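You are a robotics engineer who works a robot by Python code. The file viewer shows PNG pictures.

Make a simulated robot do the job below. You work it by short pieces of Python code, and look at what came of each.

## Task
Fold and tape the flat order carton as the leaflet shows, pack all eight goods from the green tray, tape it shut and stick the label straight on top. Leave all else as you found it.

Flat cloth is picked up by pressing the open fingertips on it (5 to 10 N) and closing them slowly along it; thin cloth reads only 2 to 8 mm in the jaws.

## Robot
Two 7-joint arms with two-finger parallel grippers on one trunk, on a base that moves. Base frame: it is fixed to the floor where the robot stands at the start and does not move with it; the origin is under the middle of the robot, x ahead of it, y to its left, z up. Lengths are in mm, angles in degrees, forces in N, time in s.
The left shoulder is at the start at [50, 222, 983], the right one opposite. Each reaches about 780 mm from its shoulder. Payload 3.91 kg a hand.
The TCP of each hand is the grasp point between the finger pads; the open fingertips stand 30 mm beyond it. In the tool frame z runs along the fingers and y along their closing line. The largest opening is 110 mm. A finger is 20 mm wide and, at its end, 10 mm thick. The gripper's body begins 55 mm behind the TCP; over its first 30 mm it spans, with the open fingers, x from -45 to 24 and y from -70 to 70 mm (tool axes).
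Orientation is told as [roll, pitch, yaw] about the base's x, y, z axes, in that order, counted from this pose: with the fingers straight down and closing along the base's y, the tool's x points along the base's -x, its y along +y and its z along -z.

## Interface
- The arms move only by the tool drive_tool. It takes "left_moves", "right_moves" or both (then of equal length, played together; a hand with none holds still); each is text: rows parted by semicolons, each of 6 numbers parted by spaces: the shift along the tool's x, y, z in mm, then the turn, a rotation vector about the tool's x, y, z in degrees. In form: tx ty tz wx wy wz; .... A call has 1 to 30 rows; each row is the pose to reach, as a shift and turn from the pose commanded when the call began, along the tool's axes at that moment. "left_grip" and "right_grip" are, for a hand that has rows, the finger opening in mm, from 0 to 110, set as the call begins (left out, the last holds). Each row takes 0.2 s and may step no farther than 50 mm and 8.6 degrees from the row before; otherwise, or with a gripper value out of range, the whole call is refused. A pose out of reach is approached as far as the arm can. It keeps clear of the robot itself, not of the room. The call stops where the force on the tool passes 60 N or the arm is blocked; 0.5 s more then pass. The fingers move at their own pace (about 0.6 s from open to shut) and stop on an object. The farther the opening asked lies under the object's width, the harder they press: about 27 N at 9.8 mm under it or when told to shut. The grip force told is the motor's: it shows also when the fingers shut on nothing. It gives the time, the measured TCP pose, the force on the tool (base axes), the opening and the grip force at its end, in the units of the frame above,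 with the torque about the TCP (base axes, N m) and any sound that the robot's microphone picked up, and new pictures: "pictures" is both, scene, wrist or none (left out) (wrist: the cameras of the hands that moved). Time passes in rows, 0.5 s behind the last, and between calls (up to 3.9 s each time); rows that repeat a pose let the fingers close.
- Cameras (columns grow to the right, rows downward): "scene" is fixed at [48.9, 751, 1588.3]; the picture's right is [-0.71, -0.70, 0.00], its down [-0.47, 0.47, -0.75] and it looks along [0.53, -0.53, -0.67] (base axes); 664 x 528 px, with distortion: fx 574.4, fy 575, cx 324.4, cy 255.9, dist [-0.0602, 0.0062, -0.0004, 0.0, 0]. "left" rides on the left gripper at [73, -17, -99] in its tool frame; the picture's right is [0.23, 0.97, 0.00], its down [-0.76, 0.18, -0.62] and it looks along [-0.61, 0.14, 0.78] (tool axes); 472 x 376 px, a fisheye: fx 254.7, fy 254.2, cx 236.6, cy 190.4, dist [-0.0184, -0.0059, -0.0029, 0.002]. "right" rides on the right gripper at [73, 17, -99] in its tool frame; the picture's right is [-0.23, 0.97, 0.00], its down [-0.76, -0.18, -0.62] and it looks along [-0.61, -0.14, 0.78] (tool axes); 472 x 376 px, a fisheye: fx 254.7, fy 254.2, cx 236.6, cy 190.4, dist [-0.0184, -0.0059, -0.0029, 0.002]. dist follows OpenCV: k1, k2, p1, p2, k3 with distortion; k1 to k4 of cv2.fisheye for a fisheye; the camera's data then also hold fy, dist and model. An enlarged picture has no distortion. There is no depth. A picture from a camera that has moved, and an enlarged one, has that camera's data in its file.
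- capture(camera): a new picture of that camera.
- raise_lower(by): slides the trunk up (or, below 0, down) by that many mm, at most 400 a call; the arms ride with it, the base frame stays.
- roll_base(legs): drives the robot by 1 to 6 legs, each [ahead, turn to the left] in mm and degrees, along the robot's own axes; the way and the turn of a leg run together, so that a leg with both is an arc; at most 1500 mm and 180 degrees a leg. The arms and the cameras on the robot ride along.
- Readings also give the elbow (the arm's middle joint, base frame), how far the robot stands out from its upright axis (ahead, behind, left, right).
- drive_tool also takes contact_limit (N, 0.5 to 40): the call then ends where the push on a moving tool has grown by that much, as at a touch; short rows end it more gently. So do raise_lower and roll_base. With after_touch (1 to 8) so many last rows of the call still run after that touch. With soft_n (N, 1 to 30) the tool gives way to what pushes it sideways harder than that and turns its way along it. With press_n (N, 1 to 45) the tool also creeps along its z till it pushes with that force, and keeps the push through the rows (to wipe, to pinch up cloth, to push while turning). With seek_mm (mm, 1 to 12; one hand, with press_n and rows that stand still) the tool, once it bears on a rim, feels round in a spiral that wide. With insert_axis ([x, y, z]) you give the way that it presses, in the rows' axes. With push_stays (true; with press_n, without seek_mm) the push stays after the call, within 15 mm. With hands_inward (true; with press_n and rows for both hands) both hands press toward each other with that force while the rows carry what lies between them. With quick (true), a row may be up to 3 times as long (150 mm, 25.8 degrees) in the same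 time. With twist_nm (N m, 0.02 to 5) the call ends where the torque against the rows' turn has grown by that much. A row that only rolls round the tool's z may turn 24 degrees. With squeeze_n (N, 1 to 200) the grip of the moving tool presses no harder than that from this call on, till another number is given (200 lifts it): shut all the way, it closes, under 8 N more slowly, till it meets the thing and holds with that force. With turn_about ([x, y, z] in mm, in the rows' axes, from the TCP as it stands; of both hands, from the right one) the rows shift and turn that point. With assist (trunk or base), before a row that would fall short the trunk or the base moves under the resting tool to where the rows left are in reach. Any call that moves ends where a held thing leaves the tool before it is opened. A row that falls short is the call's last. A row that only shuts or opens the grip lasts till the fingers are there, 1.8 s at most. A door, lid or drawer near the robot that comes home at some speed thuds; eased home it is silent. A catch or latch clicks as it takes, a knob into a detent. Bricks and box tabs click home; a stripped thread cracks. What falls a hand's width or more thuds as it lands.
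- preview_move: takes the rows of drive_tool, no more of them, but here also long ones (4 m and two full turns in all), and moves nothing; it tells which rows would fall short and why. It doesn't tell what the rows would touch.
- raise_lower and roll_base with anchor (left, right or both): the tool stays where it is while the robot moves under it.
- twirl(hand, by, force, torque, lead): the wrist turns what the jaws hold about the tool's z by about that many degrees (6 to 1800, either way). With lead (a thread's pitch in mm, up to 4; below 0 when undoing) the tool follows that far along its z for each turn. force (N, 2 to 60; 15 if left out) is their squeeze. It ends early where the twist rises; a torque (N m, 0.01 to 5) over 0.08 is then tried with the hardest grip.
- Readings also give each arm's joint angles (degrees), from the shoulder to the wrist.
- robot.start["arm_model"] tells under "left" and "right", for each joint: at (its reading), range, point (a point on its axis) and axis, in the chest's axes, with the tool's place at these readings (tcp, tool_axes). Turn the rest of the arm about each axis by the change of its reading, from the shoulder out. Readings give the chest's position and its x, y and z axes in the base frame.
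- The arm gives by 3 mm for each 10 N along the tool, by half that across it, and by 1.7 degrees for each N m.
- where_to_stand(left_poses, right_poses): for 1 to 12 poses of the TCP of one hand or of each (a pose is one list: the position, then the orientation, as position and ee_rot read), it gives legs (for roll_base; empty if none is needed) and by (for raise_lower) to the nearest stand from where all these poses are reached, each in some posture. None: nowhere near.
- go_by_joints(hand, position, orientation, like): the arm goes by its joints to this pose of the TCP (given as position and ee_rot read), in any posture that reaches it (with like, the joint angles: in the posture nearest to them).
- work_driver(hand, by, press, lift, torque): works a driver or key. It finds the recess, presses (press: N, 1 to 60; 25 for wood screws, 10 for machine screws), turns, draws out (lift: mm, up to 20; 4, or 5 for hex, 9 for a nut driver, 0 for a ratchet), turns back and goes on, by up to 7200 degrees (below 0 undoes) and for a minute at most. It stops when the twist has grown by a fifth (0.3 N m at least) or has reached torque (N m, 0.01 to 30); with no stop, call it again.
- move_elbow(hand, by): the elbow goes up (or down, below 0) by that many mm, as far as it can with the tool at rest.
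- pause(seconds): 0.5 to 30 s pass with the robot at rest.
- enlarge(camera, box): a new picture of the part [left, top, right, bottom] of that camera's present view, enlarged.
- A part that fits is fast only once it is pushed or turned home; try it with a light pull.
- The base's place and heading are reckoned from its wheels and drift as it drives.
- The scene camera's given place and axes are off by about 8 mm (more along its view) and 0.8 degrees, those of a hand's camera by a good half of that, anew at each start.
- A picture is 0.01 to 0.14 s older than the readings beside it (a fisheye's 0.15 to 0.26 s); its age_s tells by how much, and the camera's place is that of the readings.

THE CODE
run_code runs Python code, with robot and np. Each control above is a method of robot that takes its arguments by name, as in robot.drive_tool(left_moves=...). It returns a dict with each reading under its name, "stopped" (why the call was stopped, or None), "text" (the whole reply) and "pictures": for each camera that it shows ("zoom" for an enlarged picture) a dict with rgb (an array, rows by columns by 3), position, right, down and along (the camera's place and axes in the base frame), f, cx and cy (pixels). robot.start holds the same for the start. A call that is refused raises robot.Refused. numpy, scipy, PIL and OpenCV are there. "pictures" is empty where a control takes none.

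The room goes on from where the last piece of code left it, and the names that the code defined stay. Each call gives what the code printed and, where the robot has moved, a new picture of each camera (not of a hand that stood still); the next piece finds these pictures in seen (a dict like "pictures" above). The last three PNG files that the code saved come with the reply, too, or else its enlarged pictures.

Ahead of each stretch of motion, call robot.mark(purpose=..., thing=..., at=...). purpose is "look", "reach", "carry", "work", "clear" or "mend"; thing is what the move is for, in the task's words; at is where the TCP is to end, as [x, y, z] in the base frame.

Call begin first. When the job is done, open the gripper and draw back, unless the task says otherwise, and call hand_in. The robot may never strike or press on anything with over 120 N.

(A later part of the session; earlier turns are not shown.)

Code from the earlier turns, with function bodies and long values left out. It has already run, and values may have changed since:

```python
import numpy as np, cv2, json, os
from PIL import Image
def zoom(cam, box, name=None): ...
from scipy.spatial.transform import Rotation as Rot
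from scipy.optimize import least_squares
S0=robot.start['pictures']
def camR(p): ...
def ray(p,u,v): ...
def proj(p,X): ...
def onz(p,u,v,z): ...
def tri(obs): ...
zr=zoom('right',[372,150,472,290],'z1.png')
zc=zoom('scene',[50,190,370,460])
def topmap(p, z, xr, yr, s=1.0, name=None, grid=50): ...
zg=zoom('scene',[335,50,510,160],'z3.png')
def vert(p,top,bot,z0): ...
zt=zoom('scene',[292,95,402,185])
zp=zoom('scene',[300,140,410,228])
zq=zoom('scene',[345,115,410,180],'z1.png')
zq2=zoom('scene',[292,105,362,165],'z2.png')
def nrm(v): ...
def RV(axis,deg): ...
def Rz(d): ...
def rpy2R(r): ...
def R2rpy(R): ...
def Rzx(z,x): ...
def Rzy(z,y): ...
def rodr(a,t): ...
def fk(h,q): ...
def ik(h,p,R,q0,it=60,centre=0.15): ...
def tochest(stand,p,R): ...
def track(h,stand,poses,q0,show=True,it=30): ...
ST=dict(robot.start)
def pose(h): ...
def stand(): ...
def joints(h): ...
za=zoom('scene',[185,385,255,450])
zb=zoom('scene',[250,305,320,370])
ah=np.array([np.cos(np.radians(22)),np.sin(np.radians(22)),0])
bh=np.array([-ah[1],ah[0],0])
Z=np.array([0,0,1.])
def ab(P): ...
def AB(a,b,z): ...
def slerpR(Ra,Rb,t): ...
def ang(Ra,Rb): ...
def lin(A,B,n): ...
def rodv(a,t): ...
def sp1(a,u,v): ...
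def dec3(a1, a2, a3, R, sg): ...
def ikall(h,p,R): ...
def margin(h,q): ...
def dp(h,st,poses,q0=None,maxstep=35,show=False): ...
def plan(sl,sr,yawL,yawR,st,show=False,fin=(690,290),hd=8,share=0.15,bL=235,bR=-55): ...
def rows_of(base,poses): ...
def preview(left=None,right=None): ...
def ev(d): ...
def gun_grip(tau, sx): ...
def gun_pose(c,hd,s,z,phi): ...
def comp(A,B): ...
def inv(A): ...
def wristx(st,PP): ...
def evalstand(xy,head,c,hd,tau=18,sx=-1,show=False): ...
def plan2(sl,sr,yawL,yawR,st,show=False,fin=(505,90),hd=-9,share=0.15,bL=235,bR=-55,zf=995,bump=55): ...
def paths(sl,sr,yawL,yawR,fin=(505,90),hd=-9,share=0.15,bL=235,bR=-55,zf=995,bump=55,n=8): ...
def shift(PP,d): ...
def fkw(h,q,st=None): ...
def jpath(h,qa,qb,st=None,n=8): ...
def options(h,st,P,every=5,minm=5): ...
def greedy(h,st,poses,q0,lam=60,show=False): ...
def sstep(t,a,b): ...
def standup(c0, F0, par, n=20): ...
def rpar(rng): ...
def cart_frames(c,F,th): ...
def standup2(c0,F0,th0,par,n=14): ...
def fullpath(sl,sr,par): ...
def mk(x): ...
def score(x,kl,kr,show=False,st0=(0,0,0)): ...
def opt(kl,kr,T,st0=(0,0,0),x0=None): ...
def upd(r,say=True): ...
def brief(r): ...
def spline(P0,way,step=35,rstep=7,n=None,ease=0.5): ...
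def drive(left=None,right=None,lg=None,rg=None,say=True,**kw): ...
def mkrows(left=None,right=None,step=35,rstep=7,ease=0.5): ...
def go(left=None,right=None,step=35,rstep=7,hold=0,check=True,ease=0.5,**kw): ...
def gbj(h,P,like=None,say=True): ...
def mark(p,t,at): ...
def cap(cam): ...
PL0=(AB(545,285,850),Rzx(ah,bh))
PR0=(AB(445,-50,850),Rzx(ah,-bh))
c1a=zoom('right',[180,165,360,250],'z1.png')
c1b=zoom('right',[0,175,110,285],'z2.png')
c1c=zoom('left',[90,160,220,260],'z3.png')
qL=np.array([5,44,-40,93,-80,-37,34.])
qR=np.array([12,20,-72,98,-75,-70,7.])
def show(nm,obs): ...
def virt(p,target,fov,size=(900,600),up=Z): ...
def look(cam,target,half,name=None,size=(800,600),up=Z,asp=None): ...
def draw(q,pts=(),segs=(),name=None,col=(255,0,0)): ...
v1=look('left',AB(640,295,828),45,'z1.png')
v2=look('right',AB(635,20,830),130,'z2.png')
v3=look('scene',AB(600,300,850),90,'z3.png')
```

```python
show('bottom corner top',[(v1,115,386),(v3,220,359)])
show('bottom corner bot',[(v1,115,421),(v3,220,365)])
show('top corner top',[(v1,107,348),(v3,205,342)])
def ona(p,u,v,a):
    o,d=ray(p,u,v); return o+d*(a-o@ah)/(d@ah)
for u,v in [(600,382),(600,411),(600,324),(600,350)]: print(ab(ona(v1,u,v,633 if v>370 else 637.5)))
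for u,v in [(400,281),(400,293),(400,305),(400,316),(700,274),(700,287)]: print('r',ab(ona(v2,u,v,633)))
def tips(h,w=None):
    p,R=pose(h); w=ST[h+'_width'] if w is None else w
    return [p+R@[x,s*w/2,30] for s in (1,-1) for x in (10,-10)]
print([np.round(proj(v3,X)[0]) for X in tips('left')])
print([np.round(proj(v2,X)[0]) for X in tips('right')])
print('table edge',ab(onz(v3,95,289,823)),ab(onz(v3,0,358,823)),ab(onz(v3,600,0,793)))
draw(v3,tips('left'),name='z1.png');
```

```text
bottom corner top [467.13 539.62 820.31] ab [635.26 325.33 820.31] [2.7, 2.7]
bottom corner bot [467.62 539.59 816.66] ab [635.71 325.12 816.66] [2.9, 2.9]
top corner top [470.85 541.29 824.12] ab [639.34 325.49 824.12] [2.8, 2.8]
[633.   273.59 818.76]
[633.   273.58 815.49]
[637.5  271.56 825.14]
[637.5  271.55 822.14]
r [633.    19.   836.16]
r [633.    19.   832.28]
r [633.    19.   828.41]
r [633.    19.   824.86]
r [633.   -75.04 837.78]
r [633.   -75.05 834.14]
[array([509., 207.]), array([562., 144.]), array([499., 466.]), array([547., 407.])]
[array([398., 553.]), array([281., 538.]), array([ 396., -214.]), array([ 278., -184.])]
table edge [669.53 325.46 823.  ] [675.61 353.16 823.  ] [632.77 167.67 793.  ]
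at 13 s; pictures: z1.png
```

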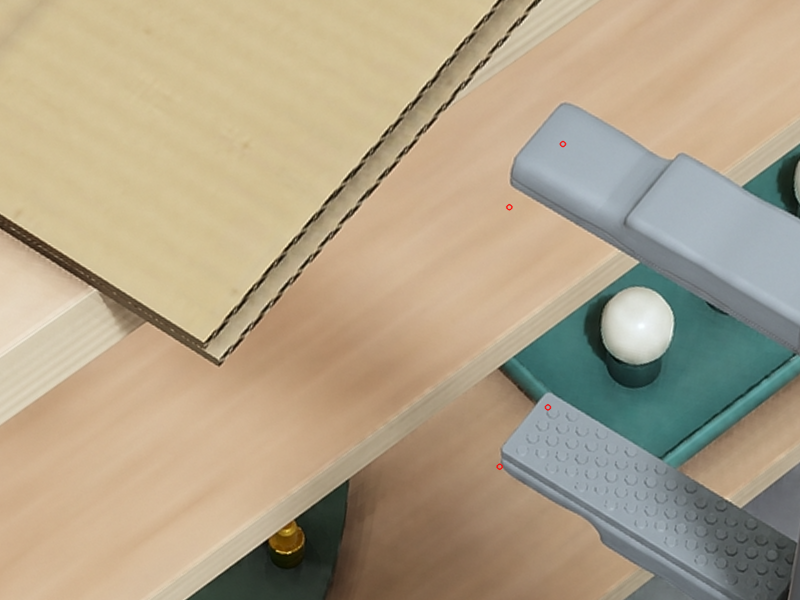

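```python
FT={}
ims=[]
for h in ('left','right'):
    p,R=pose(h); row=[]
    for s in (1,-1):
        T=p+R@[0,s*ST[h+'_width']/2,30]
        q=look(h,T,20,size=(450,450),up=R[:,0]); FT[h,s]=q
        row.append(draw(q,[p+R@[x,s*ST[h+'_width']/2,30] for x in (10,-10)]))
    ims.append(np.hstack(row))
Image.fromarray(np.vstack(ims)).save('z1.png')
for k,q in FT.items():
    p,R=pose(k[0]); print(k,[np.round(proj(q,p+R@[x,k[1]*ST[k[0]+'_width']/2,30])[0]) for x in (10,-10)])
```

```text
('left', 1) [array([225., 121.]), array([225., 323.])]
('left', -1) [array([225., 123.]), array([225., 321.])]
('right', 1) [array([225., 123.]), array([225., 320.])]
('right', -1) [array([225., 122.]), array([225., 323.])]
at 13 s; pictures: z1.png
```

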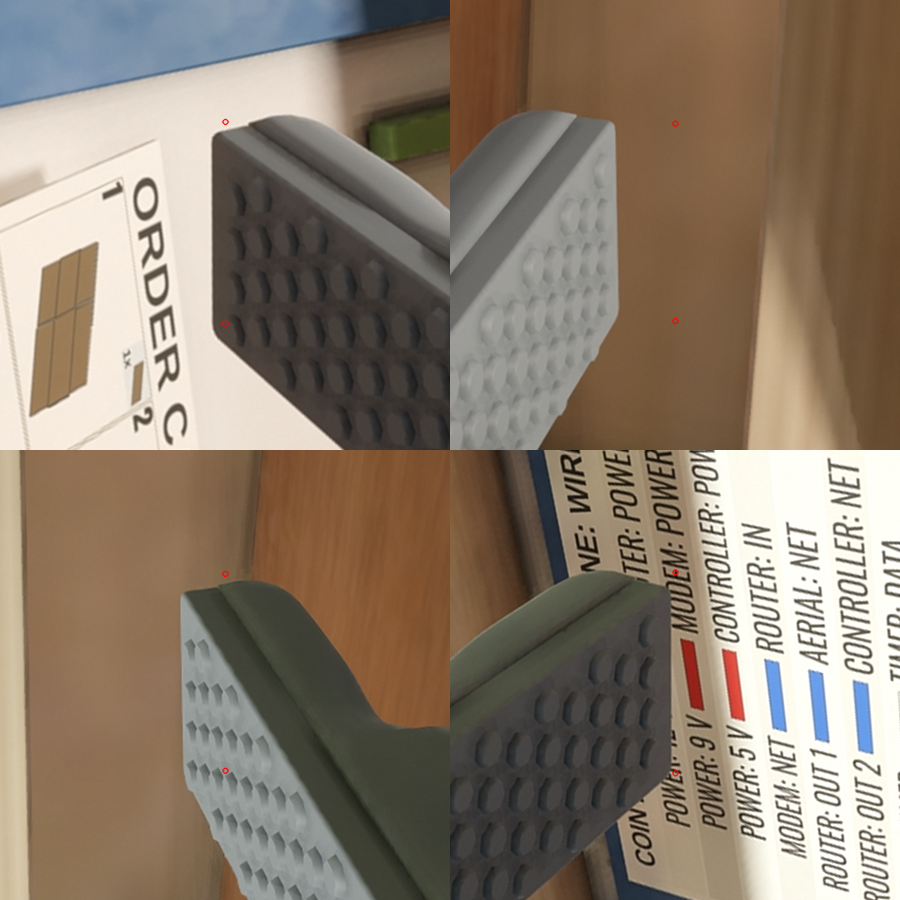

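```python
RAW={h:cap(h) for h in ('left','right','scene')}
Xc=show('coin socket',[(v1,308,161),(v2,477,239),(zc,15,157),(zr,312,414)])
Xs=show('speaker socket',[(v2,543,60),(zr,456,394),(S0['scene'],51,193)])
Xk=show('shelf corner',[(v1,727,27),(zc,190,100)])
LM={}
rows=[]
for nm,X in (('coin',Xc),('spk',Xs),('shelf',Xk)):
    row=[]
    for cam in ('left','right','scene'):
        q=look(cam,X,35,size=(300,300)); LM[nm,cam]=q; row.append(q['rgb'])
    rows.append(np.hstack(row))
Image.fromarray(np.vstack(rows)).save('z1.png')
p,R=pose('right'); v4=look('scene',p+R@[0,0,20],80); draw(v4,tips('right'),name='z2.png')
print([np.round(proj(v4,X)[0]) for X in tips('right')])
Image.fromarray(cv2.resize(c1b['rgb'],None,fx=2,fy=2,interpolation=cv2.INTER_CUBIC)).save('z3.png')
```

```text
coin socket [945.45 577.32 871.88] ab [1092.88  181.11  871.88] [1.9, 2.5, 3.1, 4.0]
speaker socket [872.05 530.34 984.  ] ab [1007.22  165.05  984.  ] [67.1, 119.9, 69.9]
shelf corner [861.45 432.24 907.92] ab [960.64  78.06 907.92] [2.5, 2.5]
[array([362., 447.]), array([344., 516.]), array([359.,  57.]), array([339., 126.])]
at 13 s; pictures: z1.png, z2.png, z3.png
```

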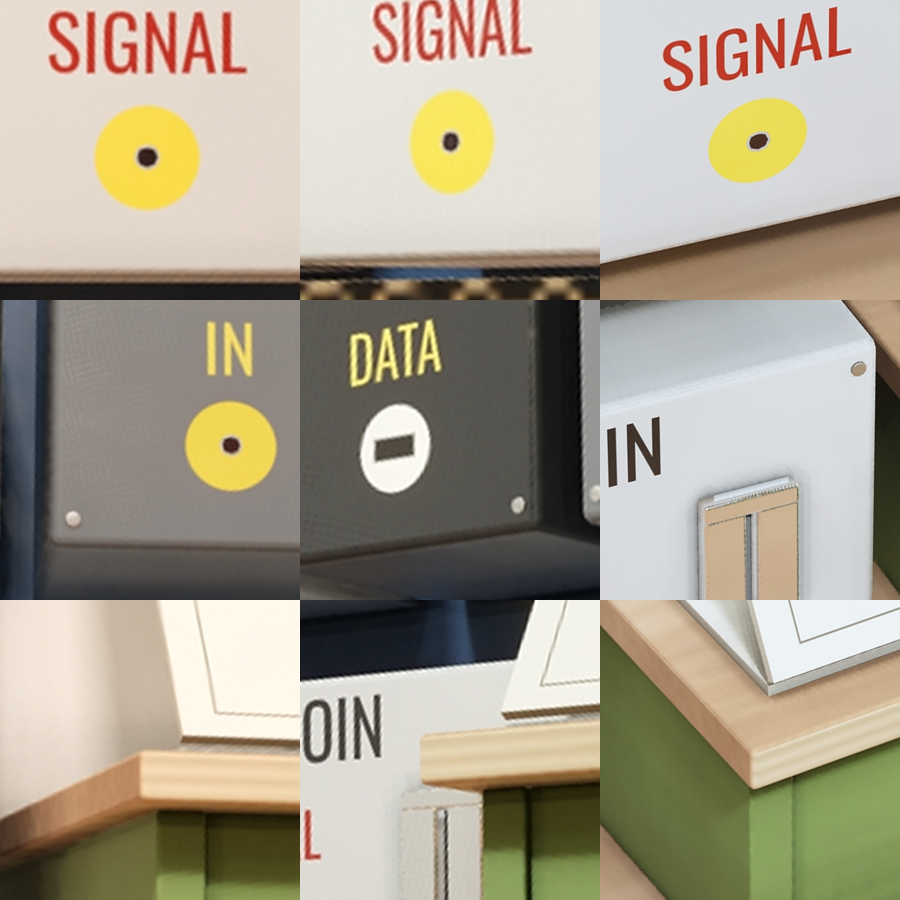

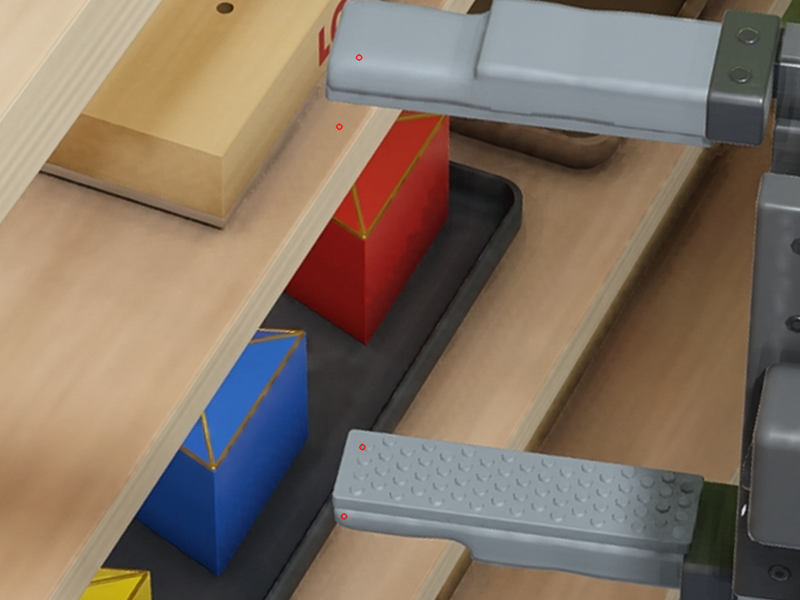

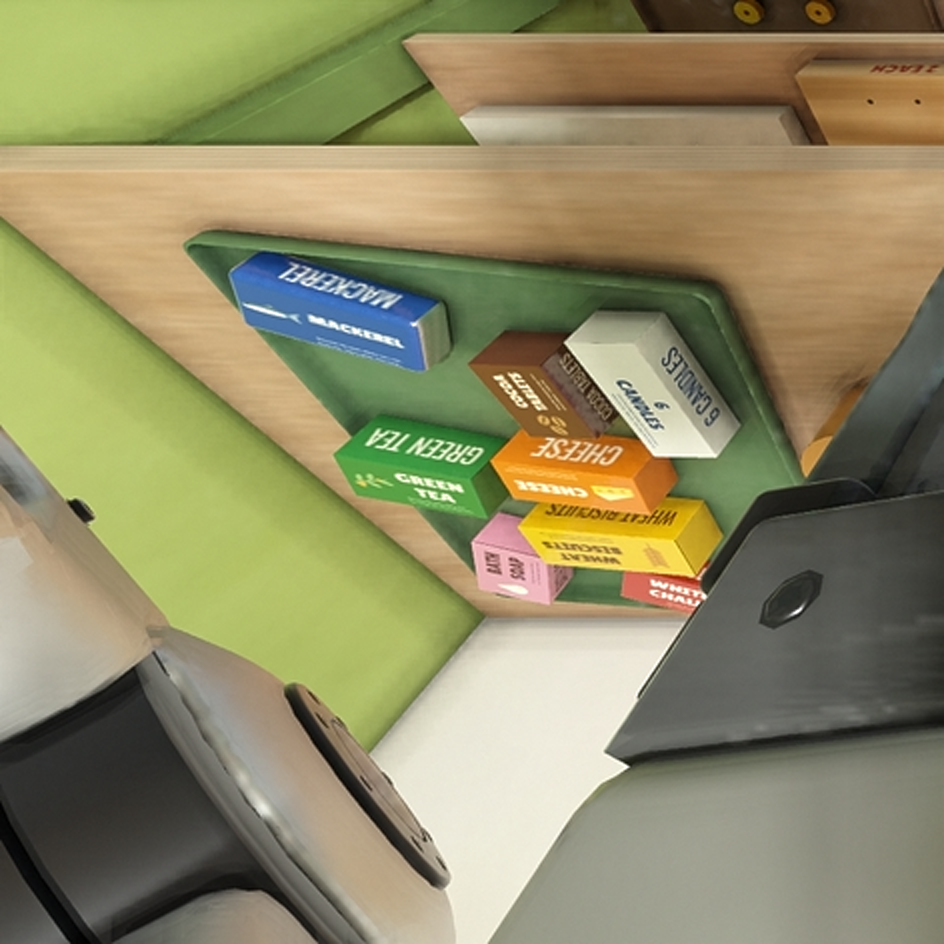

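```python
def tag(p,cam,raw=None):
    p['cam']=cam; p['Rraw']=camR(raw if raw is not None else p); p['praw']=np.array(p['position'],float); p['Rview']=camR(p); return p
for p in (zc,zg,za,zb,zt,zp,zq,zq2,S0['scene']): tag(p,'scene')
for p in (c1a,c1b): tag(p,'right')
tag(c1c,'left'); tag(v1,'left',RAW['left']); tag(v2,'right',RAW['right']); tag(v3,'scene',RAW['scene']); tag(v4,'scene',RAW['scene'])
for (h,s),q in FT.items(): tag(q,h,RAW[h])
for (nm,cam),q in LM.items(): tag(q,cam,RAW[cam])
def corr(p,d):
    Rr=p['Rraw']; Wm=Rot.from_rotvec(Rr.T@np.radians(d[3:])).as_matrix(); V=p['Rview']@Wm.T
    q=dict(p); q['position']=p['praw']+Rr.T@d[:3]; q['right'],q['down'],q['along']=V; return q
KN=[]  # known points: picture, u, v, X, sigma(mm)
for (h,s),uv in {('left',1):[(212,131),(213,336)],('left',-1):[(165,120),(169,312)],('right',1):[(181,142),(185,337)],('right',-1):[(220,135),(220,335)]}.items():
    p,R=pose(h)
    for x,u in zip((10,-10),uv): KN.append((FT[h,s],*u,p+R@[x,s*55,30],0.3))
tl=tips('left',110); tr=tips('right',110)
KN+=[(v3,511,183,tl[0],1),(v3,501,451,tl[2],1),(v3,549,392,tl[3],1),(v4,350,429,tr[0],1),(v4,333,497,tr[1],1),(v4,326,97,tr[3],1)]
FP={'botcorner':[(v1,115,386),(v3,220,359),(c1c,400,203)],'topcorner':[(v1,107,348),(v3,205,342),(c1c,399,210)],
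'coin':[(LM['coin','left'],147,157),(LM['coin','right'],151,141),(LM['coin','scene'],158,141)],
'shelf':[(LM['shelf','left'],141,151),(LM['shelf','right'],121,135),(LM['shelf','scene'],152,152)],
'leaf':[(LM['shelf','left'],181,135),(LM['shelf','right'],201,112),(LM['shelf','scene'],169,86)],
'nearright':[(zc,576,126),(c1a,86,214)],'botlongright':[(zb,433,139),(c1a,259,177)],'toplongleft':[(zb,283,354),(c1a,337,169)],
'c1':[(zg,380,361),(c1b,316,172)],'c2':[(zg,416,332),(c1b,282.5,171)],'c3':[(zg,225,305),(c1b,358.5,229)],'c1b':[(zg,377,400),(c1b,331.5,156)],
'b1':[(zg,165,219),(c1b,339.5,272)],'b2':[(zg,113,197),(c1b,348.5,289)],'b3':[(zg,271,165),(c1b,259.5,264)],'t1':[(zg,427,157),(c1b,166.5,226.5)],'far':[(zg,165,68),(c1b,241.5,308.5)]}
CAMS=['scene','left','right']
def bundle(show=True):
    names=list(FP); X0=np.array([tri(FP[k])[0] for k in names])
    def res(x):
        d={c:x[6*i:6*i+6] for i,c in enumerate(CAMS)}; X=x[18:].reshape(-1,3); r=[]
        for c in CAMS: r+=list(d[c]/(np.array([6,6,8,.5,.5,.5]) if c=='scene' else np.array([3.5,3.5,4.5,.35,.35,.35])))
        for p,u,v,Xk,sg in KN:
            o,dd=ray(corr(p,d[p['cam']]),u,v); r+=list(np.cross(Xk-o,dd)/sg)
        for k,Xk in zip(names,X):
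            for p,u,v in FP[k]:
                o,dd=ray(corr(p,d[p['cam']]),u,v); sg=0.7+np.linalg.norm(Xk-o)*(0.001 if p['cam']=='scene' else 0.002); r+=list(np.cross(Xk-o,dd)/sg)
        return np.array(r)
    s=least_squares(res,np.r_[np.zeros(18),X0.ravel()],loss='soft_l1')
    D={c:s.x[6*i:6*i+6] for i,c in enumerate(CAMS)}
    if show:
        print(D,'cost',s.cost)
        for k in names: X,e=tri([(corr(p,D[p['cam']]),u,v) for p,u,v in FP[k]]); print(k,X,ab(X),e)
        print([round(float(np.linalg.norm(np.cross(Xk-ray(corr(p,D[p['cam']]),u,v)[0],ray(corr(p,D[p['cam']]),u,v)[1]))),1) for p,u,v,Xk,sg in KN])
    return D
DC=bundle()
C=lambda p: corr(p,DC[p['cam']])
for u,v in [(600,382),(600,411),(600,324),(600,350)]: print(ab(ona(C(v1),u,v,633 if v>370 else 637.5)))
for u,v in [(400,281),(400,293),(400,305),(400,316),(700,274),(700,287)]: print('r',ab(ona(C(v2),u,v,633)))
```

```text
{'scene': array([ 2.91,  2.69, -3.46, -0.04, -0.07,  0.29]), 'left': array([ 4.04, -0.72,  5.04, -0.07, -0.22, -0.19]), 'right': array([ 2.  , -0.48, -5.31,  0.13, -0.05,  0.05])} cost 10.432262834377049
botcorner [463.78 540.46 823.62] [632.47 327.37 823.62] [0.4, 0.4, 0.5]
topcorner [467.4  542.07 827.21] [636.43 327.5  827.21] [0.3, 0.2, 0.4]
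coin [948.57 575.95 871.5 ] [1095.26  178.67  871.5 ] [0.6, 0.4, 0.4]
shelf [857.52 433.77 908.8 ] [957.57  80.95 908.8 ] [0.6, 0.3, 0.4]
leaf [873.23 422.73 914.6 ] [968.    64.83 914.6 ] [0.3, 0.7, 0.6]
nearright [627.57 134.56 830.54] [ 632.28 -110.33  830.54] [0.4, 0.4]
botlongright [559.25 303.26 822.12] [632.13  71.68 822.12] [0.6, 0.6]
toplongleft [530.82 372.51 832.86] [631.71 146.53 832.86] [0.4, 0.4]
c1 [ 747.22 -356.08  863.79] [ 559.42 -610.07  863.79] [0.9, 0.9]
c2 [ 746.01 -394.05  869.82] [ 544.07 -644.82  869.82] [0.0, 0.0]
c3 [ 866.88 -338.97  866.09] [ 676.78 -639.02  866.09] [0.1, 0.1]
c1b [ 741.81 -350.8   838.04] [ 556.39 -603.14  838.04] [0.5, 0.5]
b1 [ 966.84 -390.78  879.16] [ 750.05 -724.51  879.16] [0.9, 0.9]
b2 [1022.67 -397.08  875.95] [ 799.46 -751.26  875.95] [1.2, 1.2]
b3 [ 962.23 -507.58  881.26] [ 702.03 -831.08  881.26] [1.1, 1.1]
t1 [ 890.11 -607.16  876.76] [ 597.85 -896.39  876.76] [2.1, 2.1]
far [1214.23 -683.69  831.91] [  869.7  -1088.77   831.91] [1.5, 1.5]
[0.2, 0.1, 0.2, 0.6, 0.2, 0.2, 0.2, 0.3, 1.3, 0.3, 0.3, 0.7, 0.3, 1.9]
[633.   273.47 822.74]
[633.   273.45 819.54]
[637.5  271.44 828.95]
[637.5  271.42 826.01]
r [633.    16.95 833.46]
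r [633.    16.95 829.54]
r [633.    16.96 825.62]
r [633.    16.96 822.03]
r [633.   -78.21 835.01]
r [633.   -78.21 831.32]
at 13 s; pictures: none, as the robot has not moved
```

```python
ZT=820.
ODO=dict(R=np.eye(3),t=np.zeros(3))   # scene frame -> present odometry frame
def fix(p,cam):
    q=corr(tag(p,cam),DC[cam])
    if cam=='scene':
        q['position']=ODO['R']@q['position']+ODO['t']
        for k in ('right','down','along'): q[k]=ODO['R']@q[k]
    return q
def cap(cam): return fix(robot.capture(camera=cam)['pictures'][cam],cam)
def zoom(cam,box,name=None):
    p=fix(robot.enlarge(camera=cam,box=[int(b) for b in box])['pictures']['zoom'],cam)
    if name: Image.fromarray(p['rgb']).save(name)
    return p
RLh=Rzx(ah,bh); RRh=Rzx(ah,-bh)
mark('reach','flat order carton',AB(625,303,824))
go(left=[(AB(590,301,826),RLh),(AB(625,303,824),RLh)],lg=36,step=20)
v1=look('left',AB(645,303,824),45,'z1.png'); v3=look('scene',AB(640,300,830),70,'z2.png')
```

```text
t 14.8 stopped: None | base [34.7, 9.4, 21.7] chest z 1181.7
  l [467.1, 514.1, 824.8] [90.2, 0.0, -68.0] F [0.0, 0.6, 0.2] T [0.01, -0.03, 0.03] w 36.3 g 0.1 q [20, 36, -44, 69, -94, -31, 52]
  r [430.4, 120.2, 850.7] [-90.0, 0.2, 112.1] F [-0.3, 1.5, 1.3] T [-0.02, -0.01, 0.03] w 110.2 g 0.0 q [12, 20, -72, 98, -75, -70, 7]
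  > left joints allow a turn about the tool's z of: [260.0, -120.0]
at 15 s; pictures: scene, left, z1.png, z2.png
```

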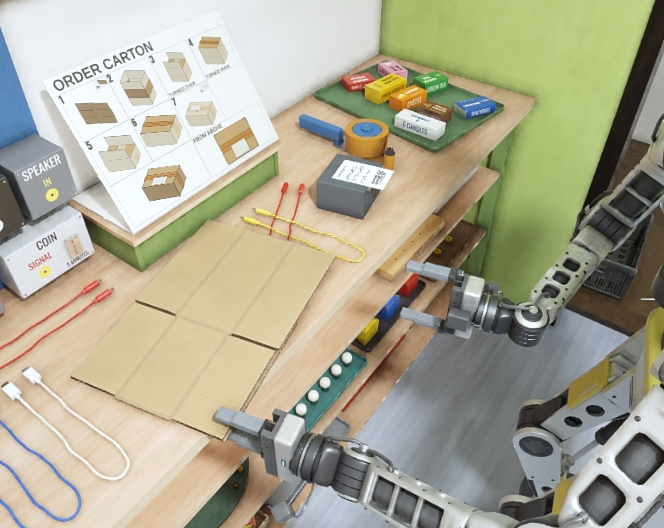

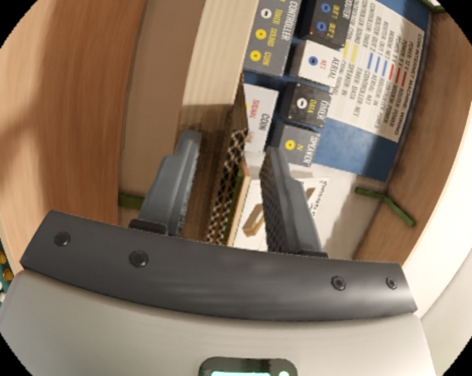

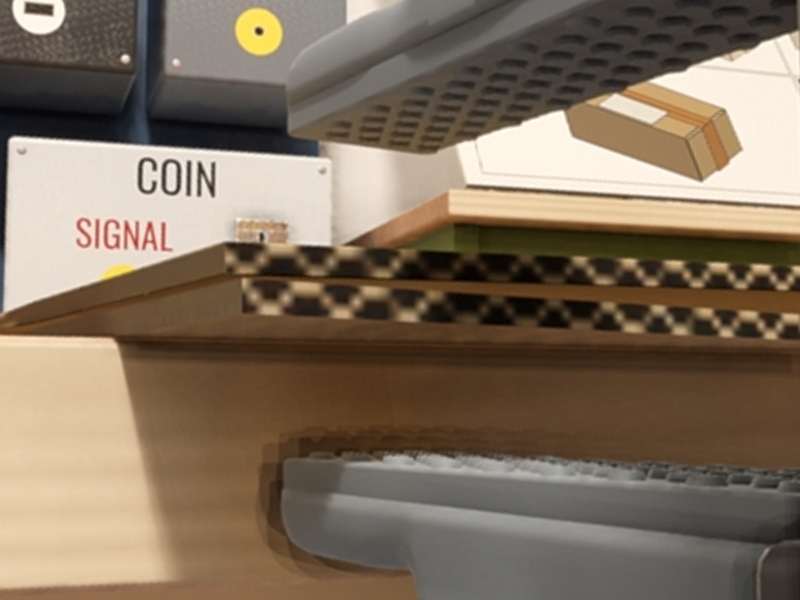

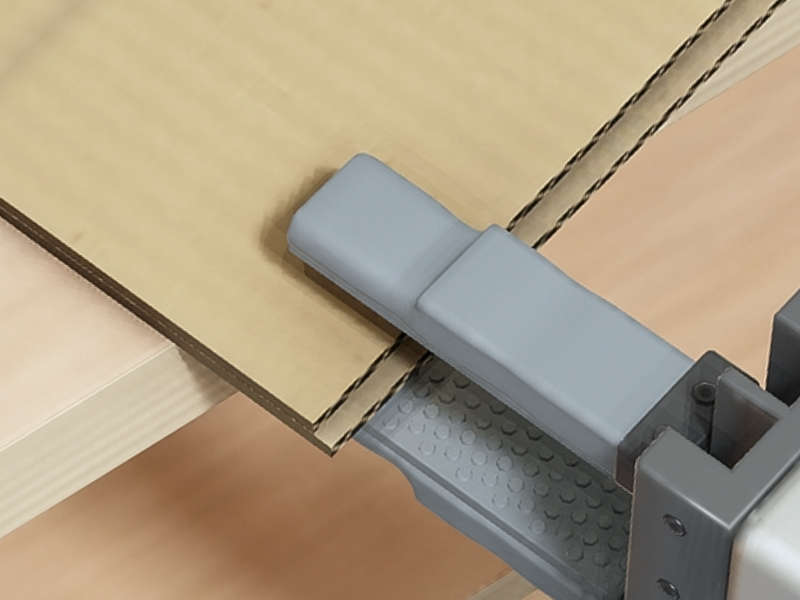

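```python
mark('carry','flat order carton',AB(545,303,836))
drive(left=[(AB(625,303,824),RLh)],lg=0)
go(left=[(AB(618,303,833),RLh),(AB(545,303,836),RLh)],right=[(AB(495,-50,852),RRh)],rg=44,step=12)
v2=look('right',AB(552,-40,838),60,'z1.png'); v3=look('scene',AB(560,-30,838),110,'z2.png'); v1=look('left',AB(552,200,838),70,'z3.png')
```

```text
t 15.4 stopped: None | base [34.7, 9.4, 21.7] chest z 1181.7
  l [466.0, 514.5, 824.1] [90.2, -0.1, -67.9] F [0.9, -0.3, -0.7] T [-0.12, -0.08, 0.03] w 6.9 g 27.0 q [20, 36, -44, 69, -94, -31, 53]
  r [430.6, 120.1, 850.7] [-90.0, 0.2, 112.1] F [-0.7, 0.9, 0.6] T [0.04, -0.01, 0.0] w 110.2 g 0.0 q [12, 20, -72, 98, -75, -70, 7]
  > left joints allow a turn about the tool's z of: [260.0, -120.0]
t 17.5 stopped: None | base [34.7, 9.4, 21.7] chest z 1181.7
  l [390.6, 487.3, 835.9] [89.7, 0.4, -68.3] F [-0.5, -0.9, -0.4] T [0.08, 0.12, 0.05] w 6.8 g 27.5 q [4, 45, -39, 89, -86, -36, 42]
  r [479.0, 139.9, 851.5] [-89.9, 0.2, 112.1] F [-0.4, 0.1, -0.3] T [0.02, -0.01, 0.0] w 43.8 g 0.2 q [17, 18, -68, 92, -71, -65, 8]
  > left joints allow a turn about the tool's z of: [210.0, -130.0]
  > right joints allow a turn about the tool's z of: [160.0, -220.0]
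at 17 s; pictures: scene, right, left, z1.png, z2.png, z3.png
```

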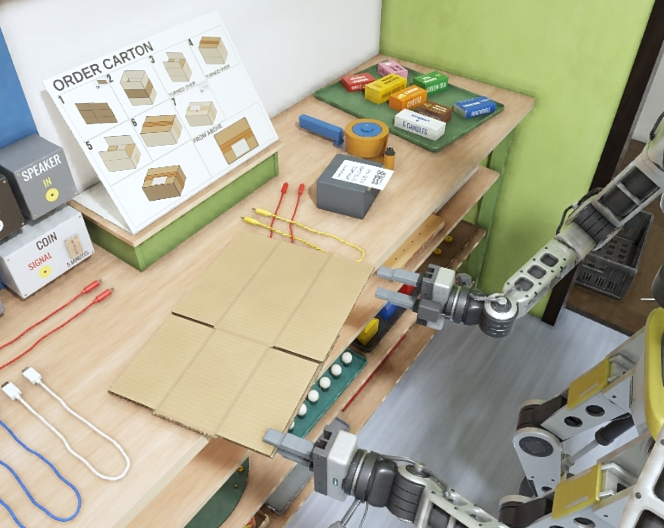

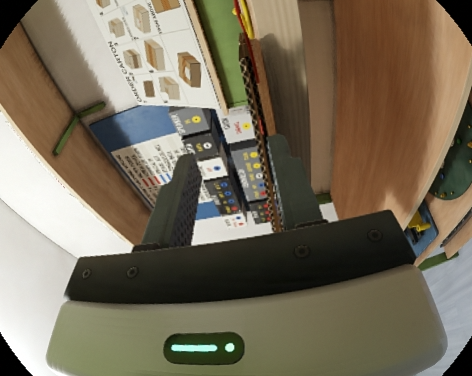

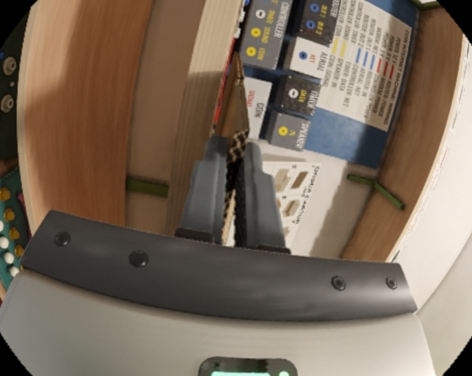

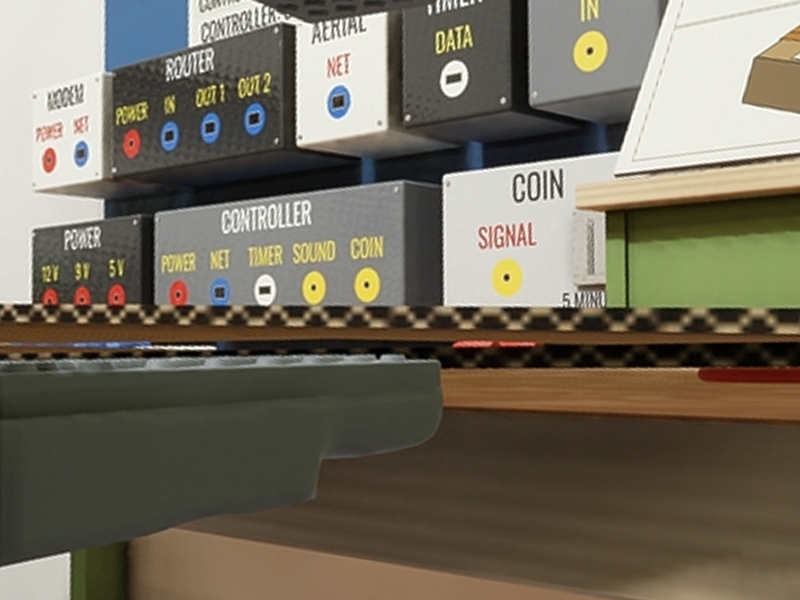

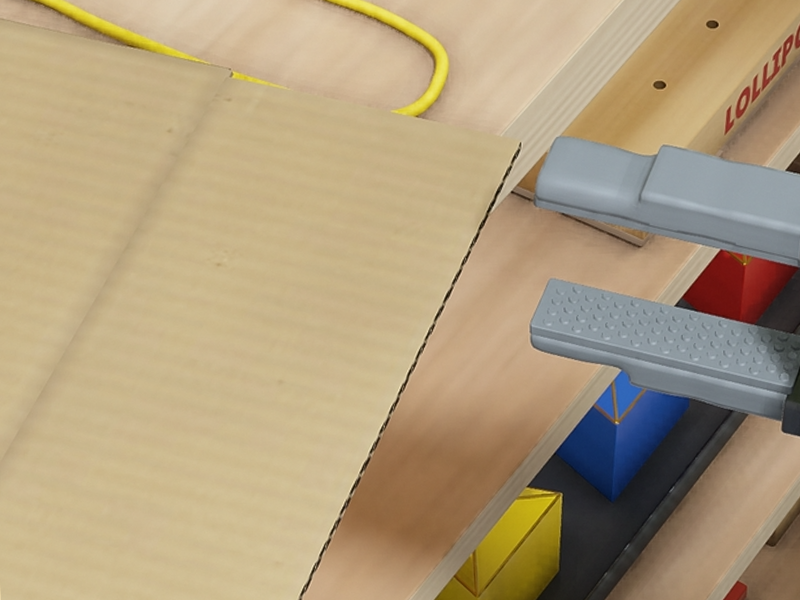

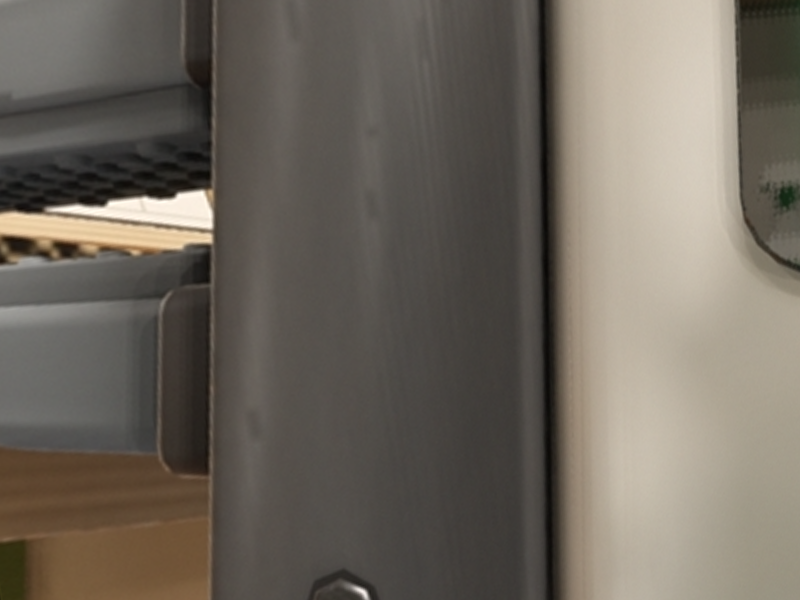

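```python
print('top layer z',[ab(ona(v2,u,v,552)) for u,v in [(400,306),(400,331),(700,309),(700,335)]])
print('bottom layer z',[ab(ona(v2,u,v,556.5)) for u,v in [(600,343),(600,367),(750,342),(750,367)]])
for uv in [(521,143),(300,598),(413,368)]: print(ab(onz(v3,*uv,839)))
v5=look('right',AB(555,-105,835),25,'z1.png')
v6=look('scene',AB(555,130,838),90,'z2.png')
print([np.round(proj(v3,X)[0]) for X in tips('right')])
```

```text
top layer z [array([552. , -40. , 837.1]), array([552.  , -40.  , 833.35]), array([552.  , -85.14, 836.05]), array([552.  , -85.11, 832.63])]
bottom layer z [array([556.5 , -69.75, 831.56]), array([556.5 , -69.73, 828.18]), array([556.5 , -90.55, 831.71]), array([556.5 , -90.52, 828.4 ])]
[ 546.97 -100.28  839.  ]
[549.82  80.87 839.  ]
[548.13  -5.57 839.  ]
[array([547., 277.]), array([526., 325.]), array([551., 162.]), array([530., 211.])]
at 17 s; pictures: z1.png, z2.png
```

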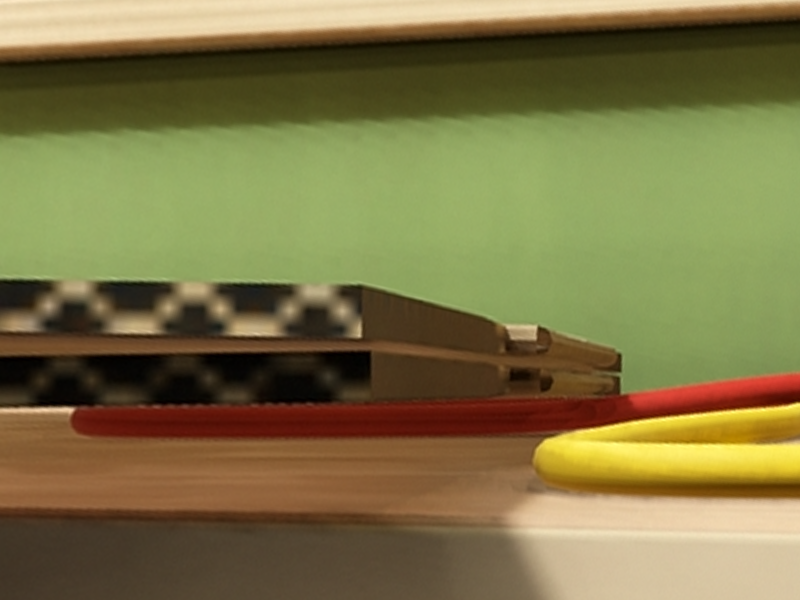

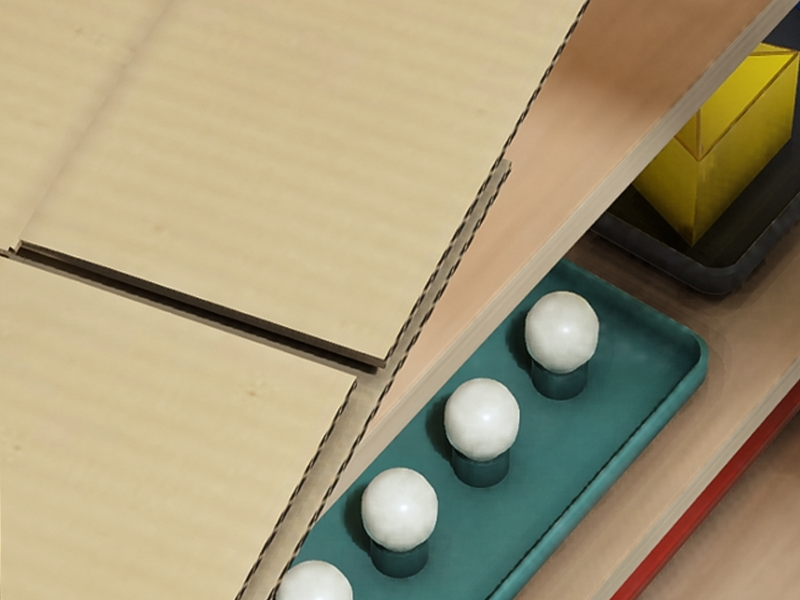

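```python
X=show('top right corner',[(v3,521,143),(v5,361,285)])
print(ab(onz(v3,521,143,X[2])),[ab(onz(v3,*uv,838)) for uv in [(300,598),(413,368)]])
print('bottom short corner',ab(ona(v5,371,352,ab(X)[0]+4.3)))
# ledge from the side-face foreshortening
for nm,uv in (('top',(361,310)),('bot',(371,375))):
    o,d=ray(v5,*uv); print(nm,ab(o+d*(ab(X)[1]-o@bh)/(d@bh)))
for uv,z in [((385,360),840),((511,160),832),((357,375),840)]: print(ab(onz(v6,*uv,z)))
print(ab(pose('right')[0]),ab(pose('left')[0]))
```

```text
top right corner [546.85 109.19 835.77] ab [ 547.93 -103.62  835.77] [0.0, 0.0]
[ 547.94 -103.64  835.77] [array([550.12,  80.07, 838.  ]), array([548.43,  -6.48, 838.  ])]
bottom short corner [ 552.23 -103.58  831.75]
top [ 547.85 -103.62  834.26]
bot [ 551.96 -103.62  830.34]
[550.82 148.45 840.  ]
[549.26  77.13 832.  ]
[554.89 154.72 840.  ]
[496.53 -49.72 851.5 ] [544.7 305.5 835.9]
at 17 s; pictures: none, as the robot has not moved
```

```python
mark('reach','carton bottom flap (upper layer)',AB(521,-35,851))
go(right=[(AB(521,-35,851),RRh)],step=10)
p,R=pose('right'); print(ab(p))
v2=look('right',AB(550,-42,832),22,'z1.png'); v3=look('scene',AB(548,-35,834),35,'z2.png')
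```

```text
t 18.8 stopped: None | base [34.7, 9.4, 21.7] chest z 1181.7
  l [390.7, 487.4, 835.4] [89.7, 0.3, -68.2] F [-0.4, 0.0, -1.2] T [0.01, 0.15, 0.06] w 6.8 g 26.9 q [4, 45, -39, 89, -86, -36, 42]
  r [495.6, 161.2, 850.5] [-90.1, -0.4, 111.7] F [-0.6, -0.1, 0.4] T [0.01, -0.03, -0.02] w 43.8 g 0.0 q [20, 14, -69, 86, -70, -64, 10]
  > right joints allow a turn about the tool's z of: [160.0, -220.0]
[519.9  -36.19 850.5 ]
at 19 s; pictures: scene, right, z1.png, z2.png
```

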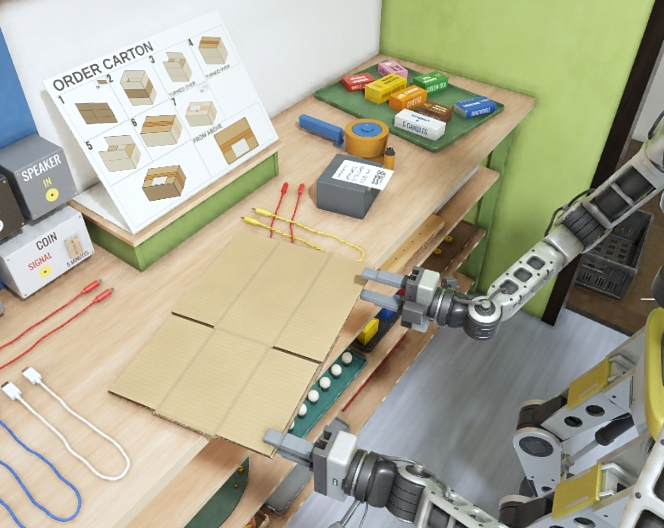

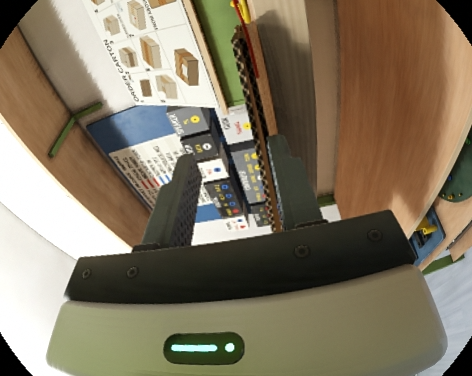

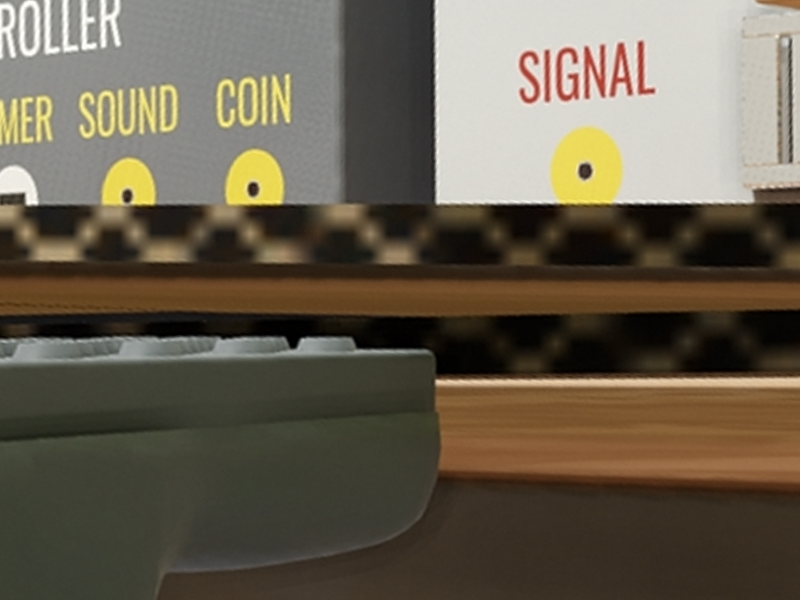

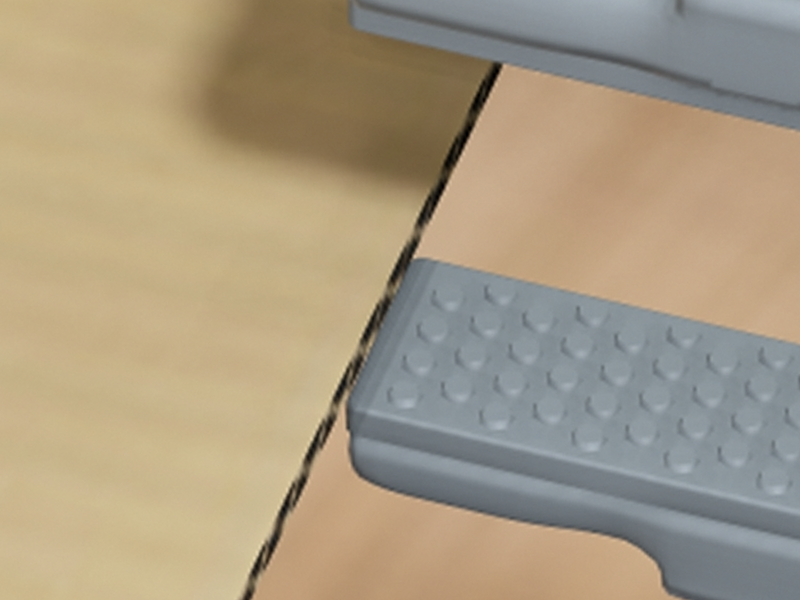

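```python
mark('work','carton bottom flap (upper layer)',AB(524,-36,873))
p,R=pose('right')
drive(right=[(p+AB(1.8,0,1),RRh),(p+AB(2,0,3),RRh),(p+AB(2,0,7),RRh),(p+AB(2.2,0,12),RRh),(p+AB(2.6,0,17),RRh),(p+AB(3.5,0,22),RRh)])
print(ab(pose('right')[0]))
v2=look('right',AB(550,-42,845),45,'z1.png'); v3=look('scene',AB(570,30,845),150,'z2.png')
```

```text
t 20.2 stopped: None | base [34.7, 9.4, 21.7] chest z 1181.7
  l [390.7, 487.6, 835.8] [89.6, -0.4, -68.1] F [0.5, 0.5, -0.1] T [-0.36, 0.06, 0.08] w 6.8 g 26.7 q [4, 45, -39, 89, -86, -36, 42]
  r [498.0, 164.2, 872.3] [-89.8, 0.1, 112.1] F [-0.7, 0.2, -1.5] T [-0.04, 0.05, -0.01] w 44.2 g 0.4 q [21, 15, -67, 91, -67, -64, 4]
  > right joints allow a turn about the tool's z of: [170.0, -220.0]
[523.25 -34.31 872.3 ]
at 20 s; pictures: scene, right, z1.png, z2.png
```

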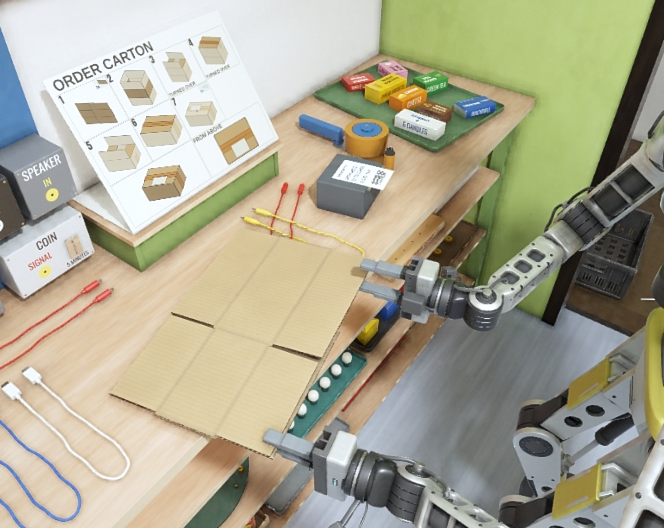

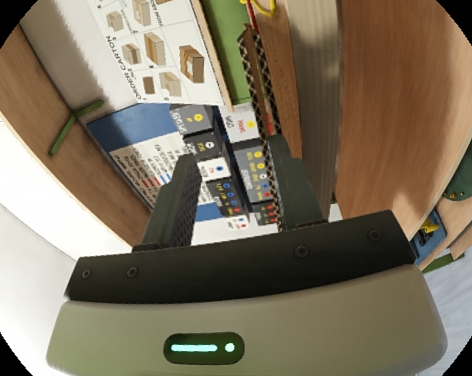

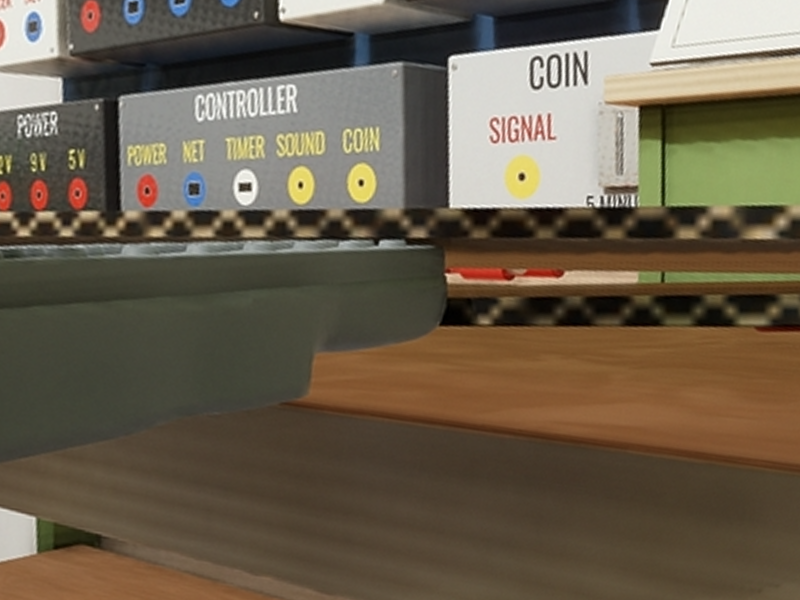

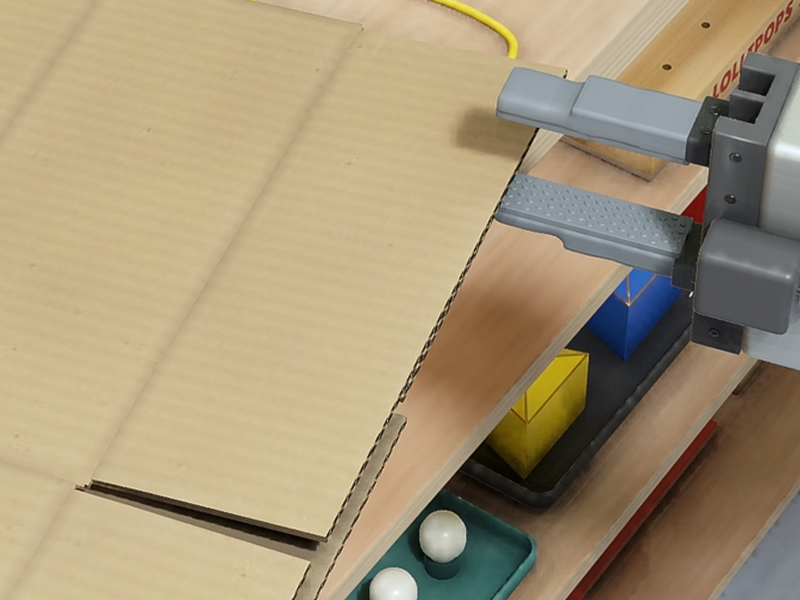

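```python
v5=look('right',AB(553,-100,850),25,'z1.png'); v6=look('scene',AB(553,110,848),60,'z2.png'); v7=look('scene',AB(553,-70,852),55,'z3.png')
```

```text
at 20 s; pictures: z1.png, z2.png, z3.png
```

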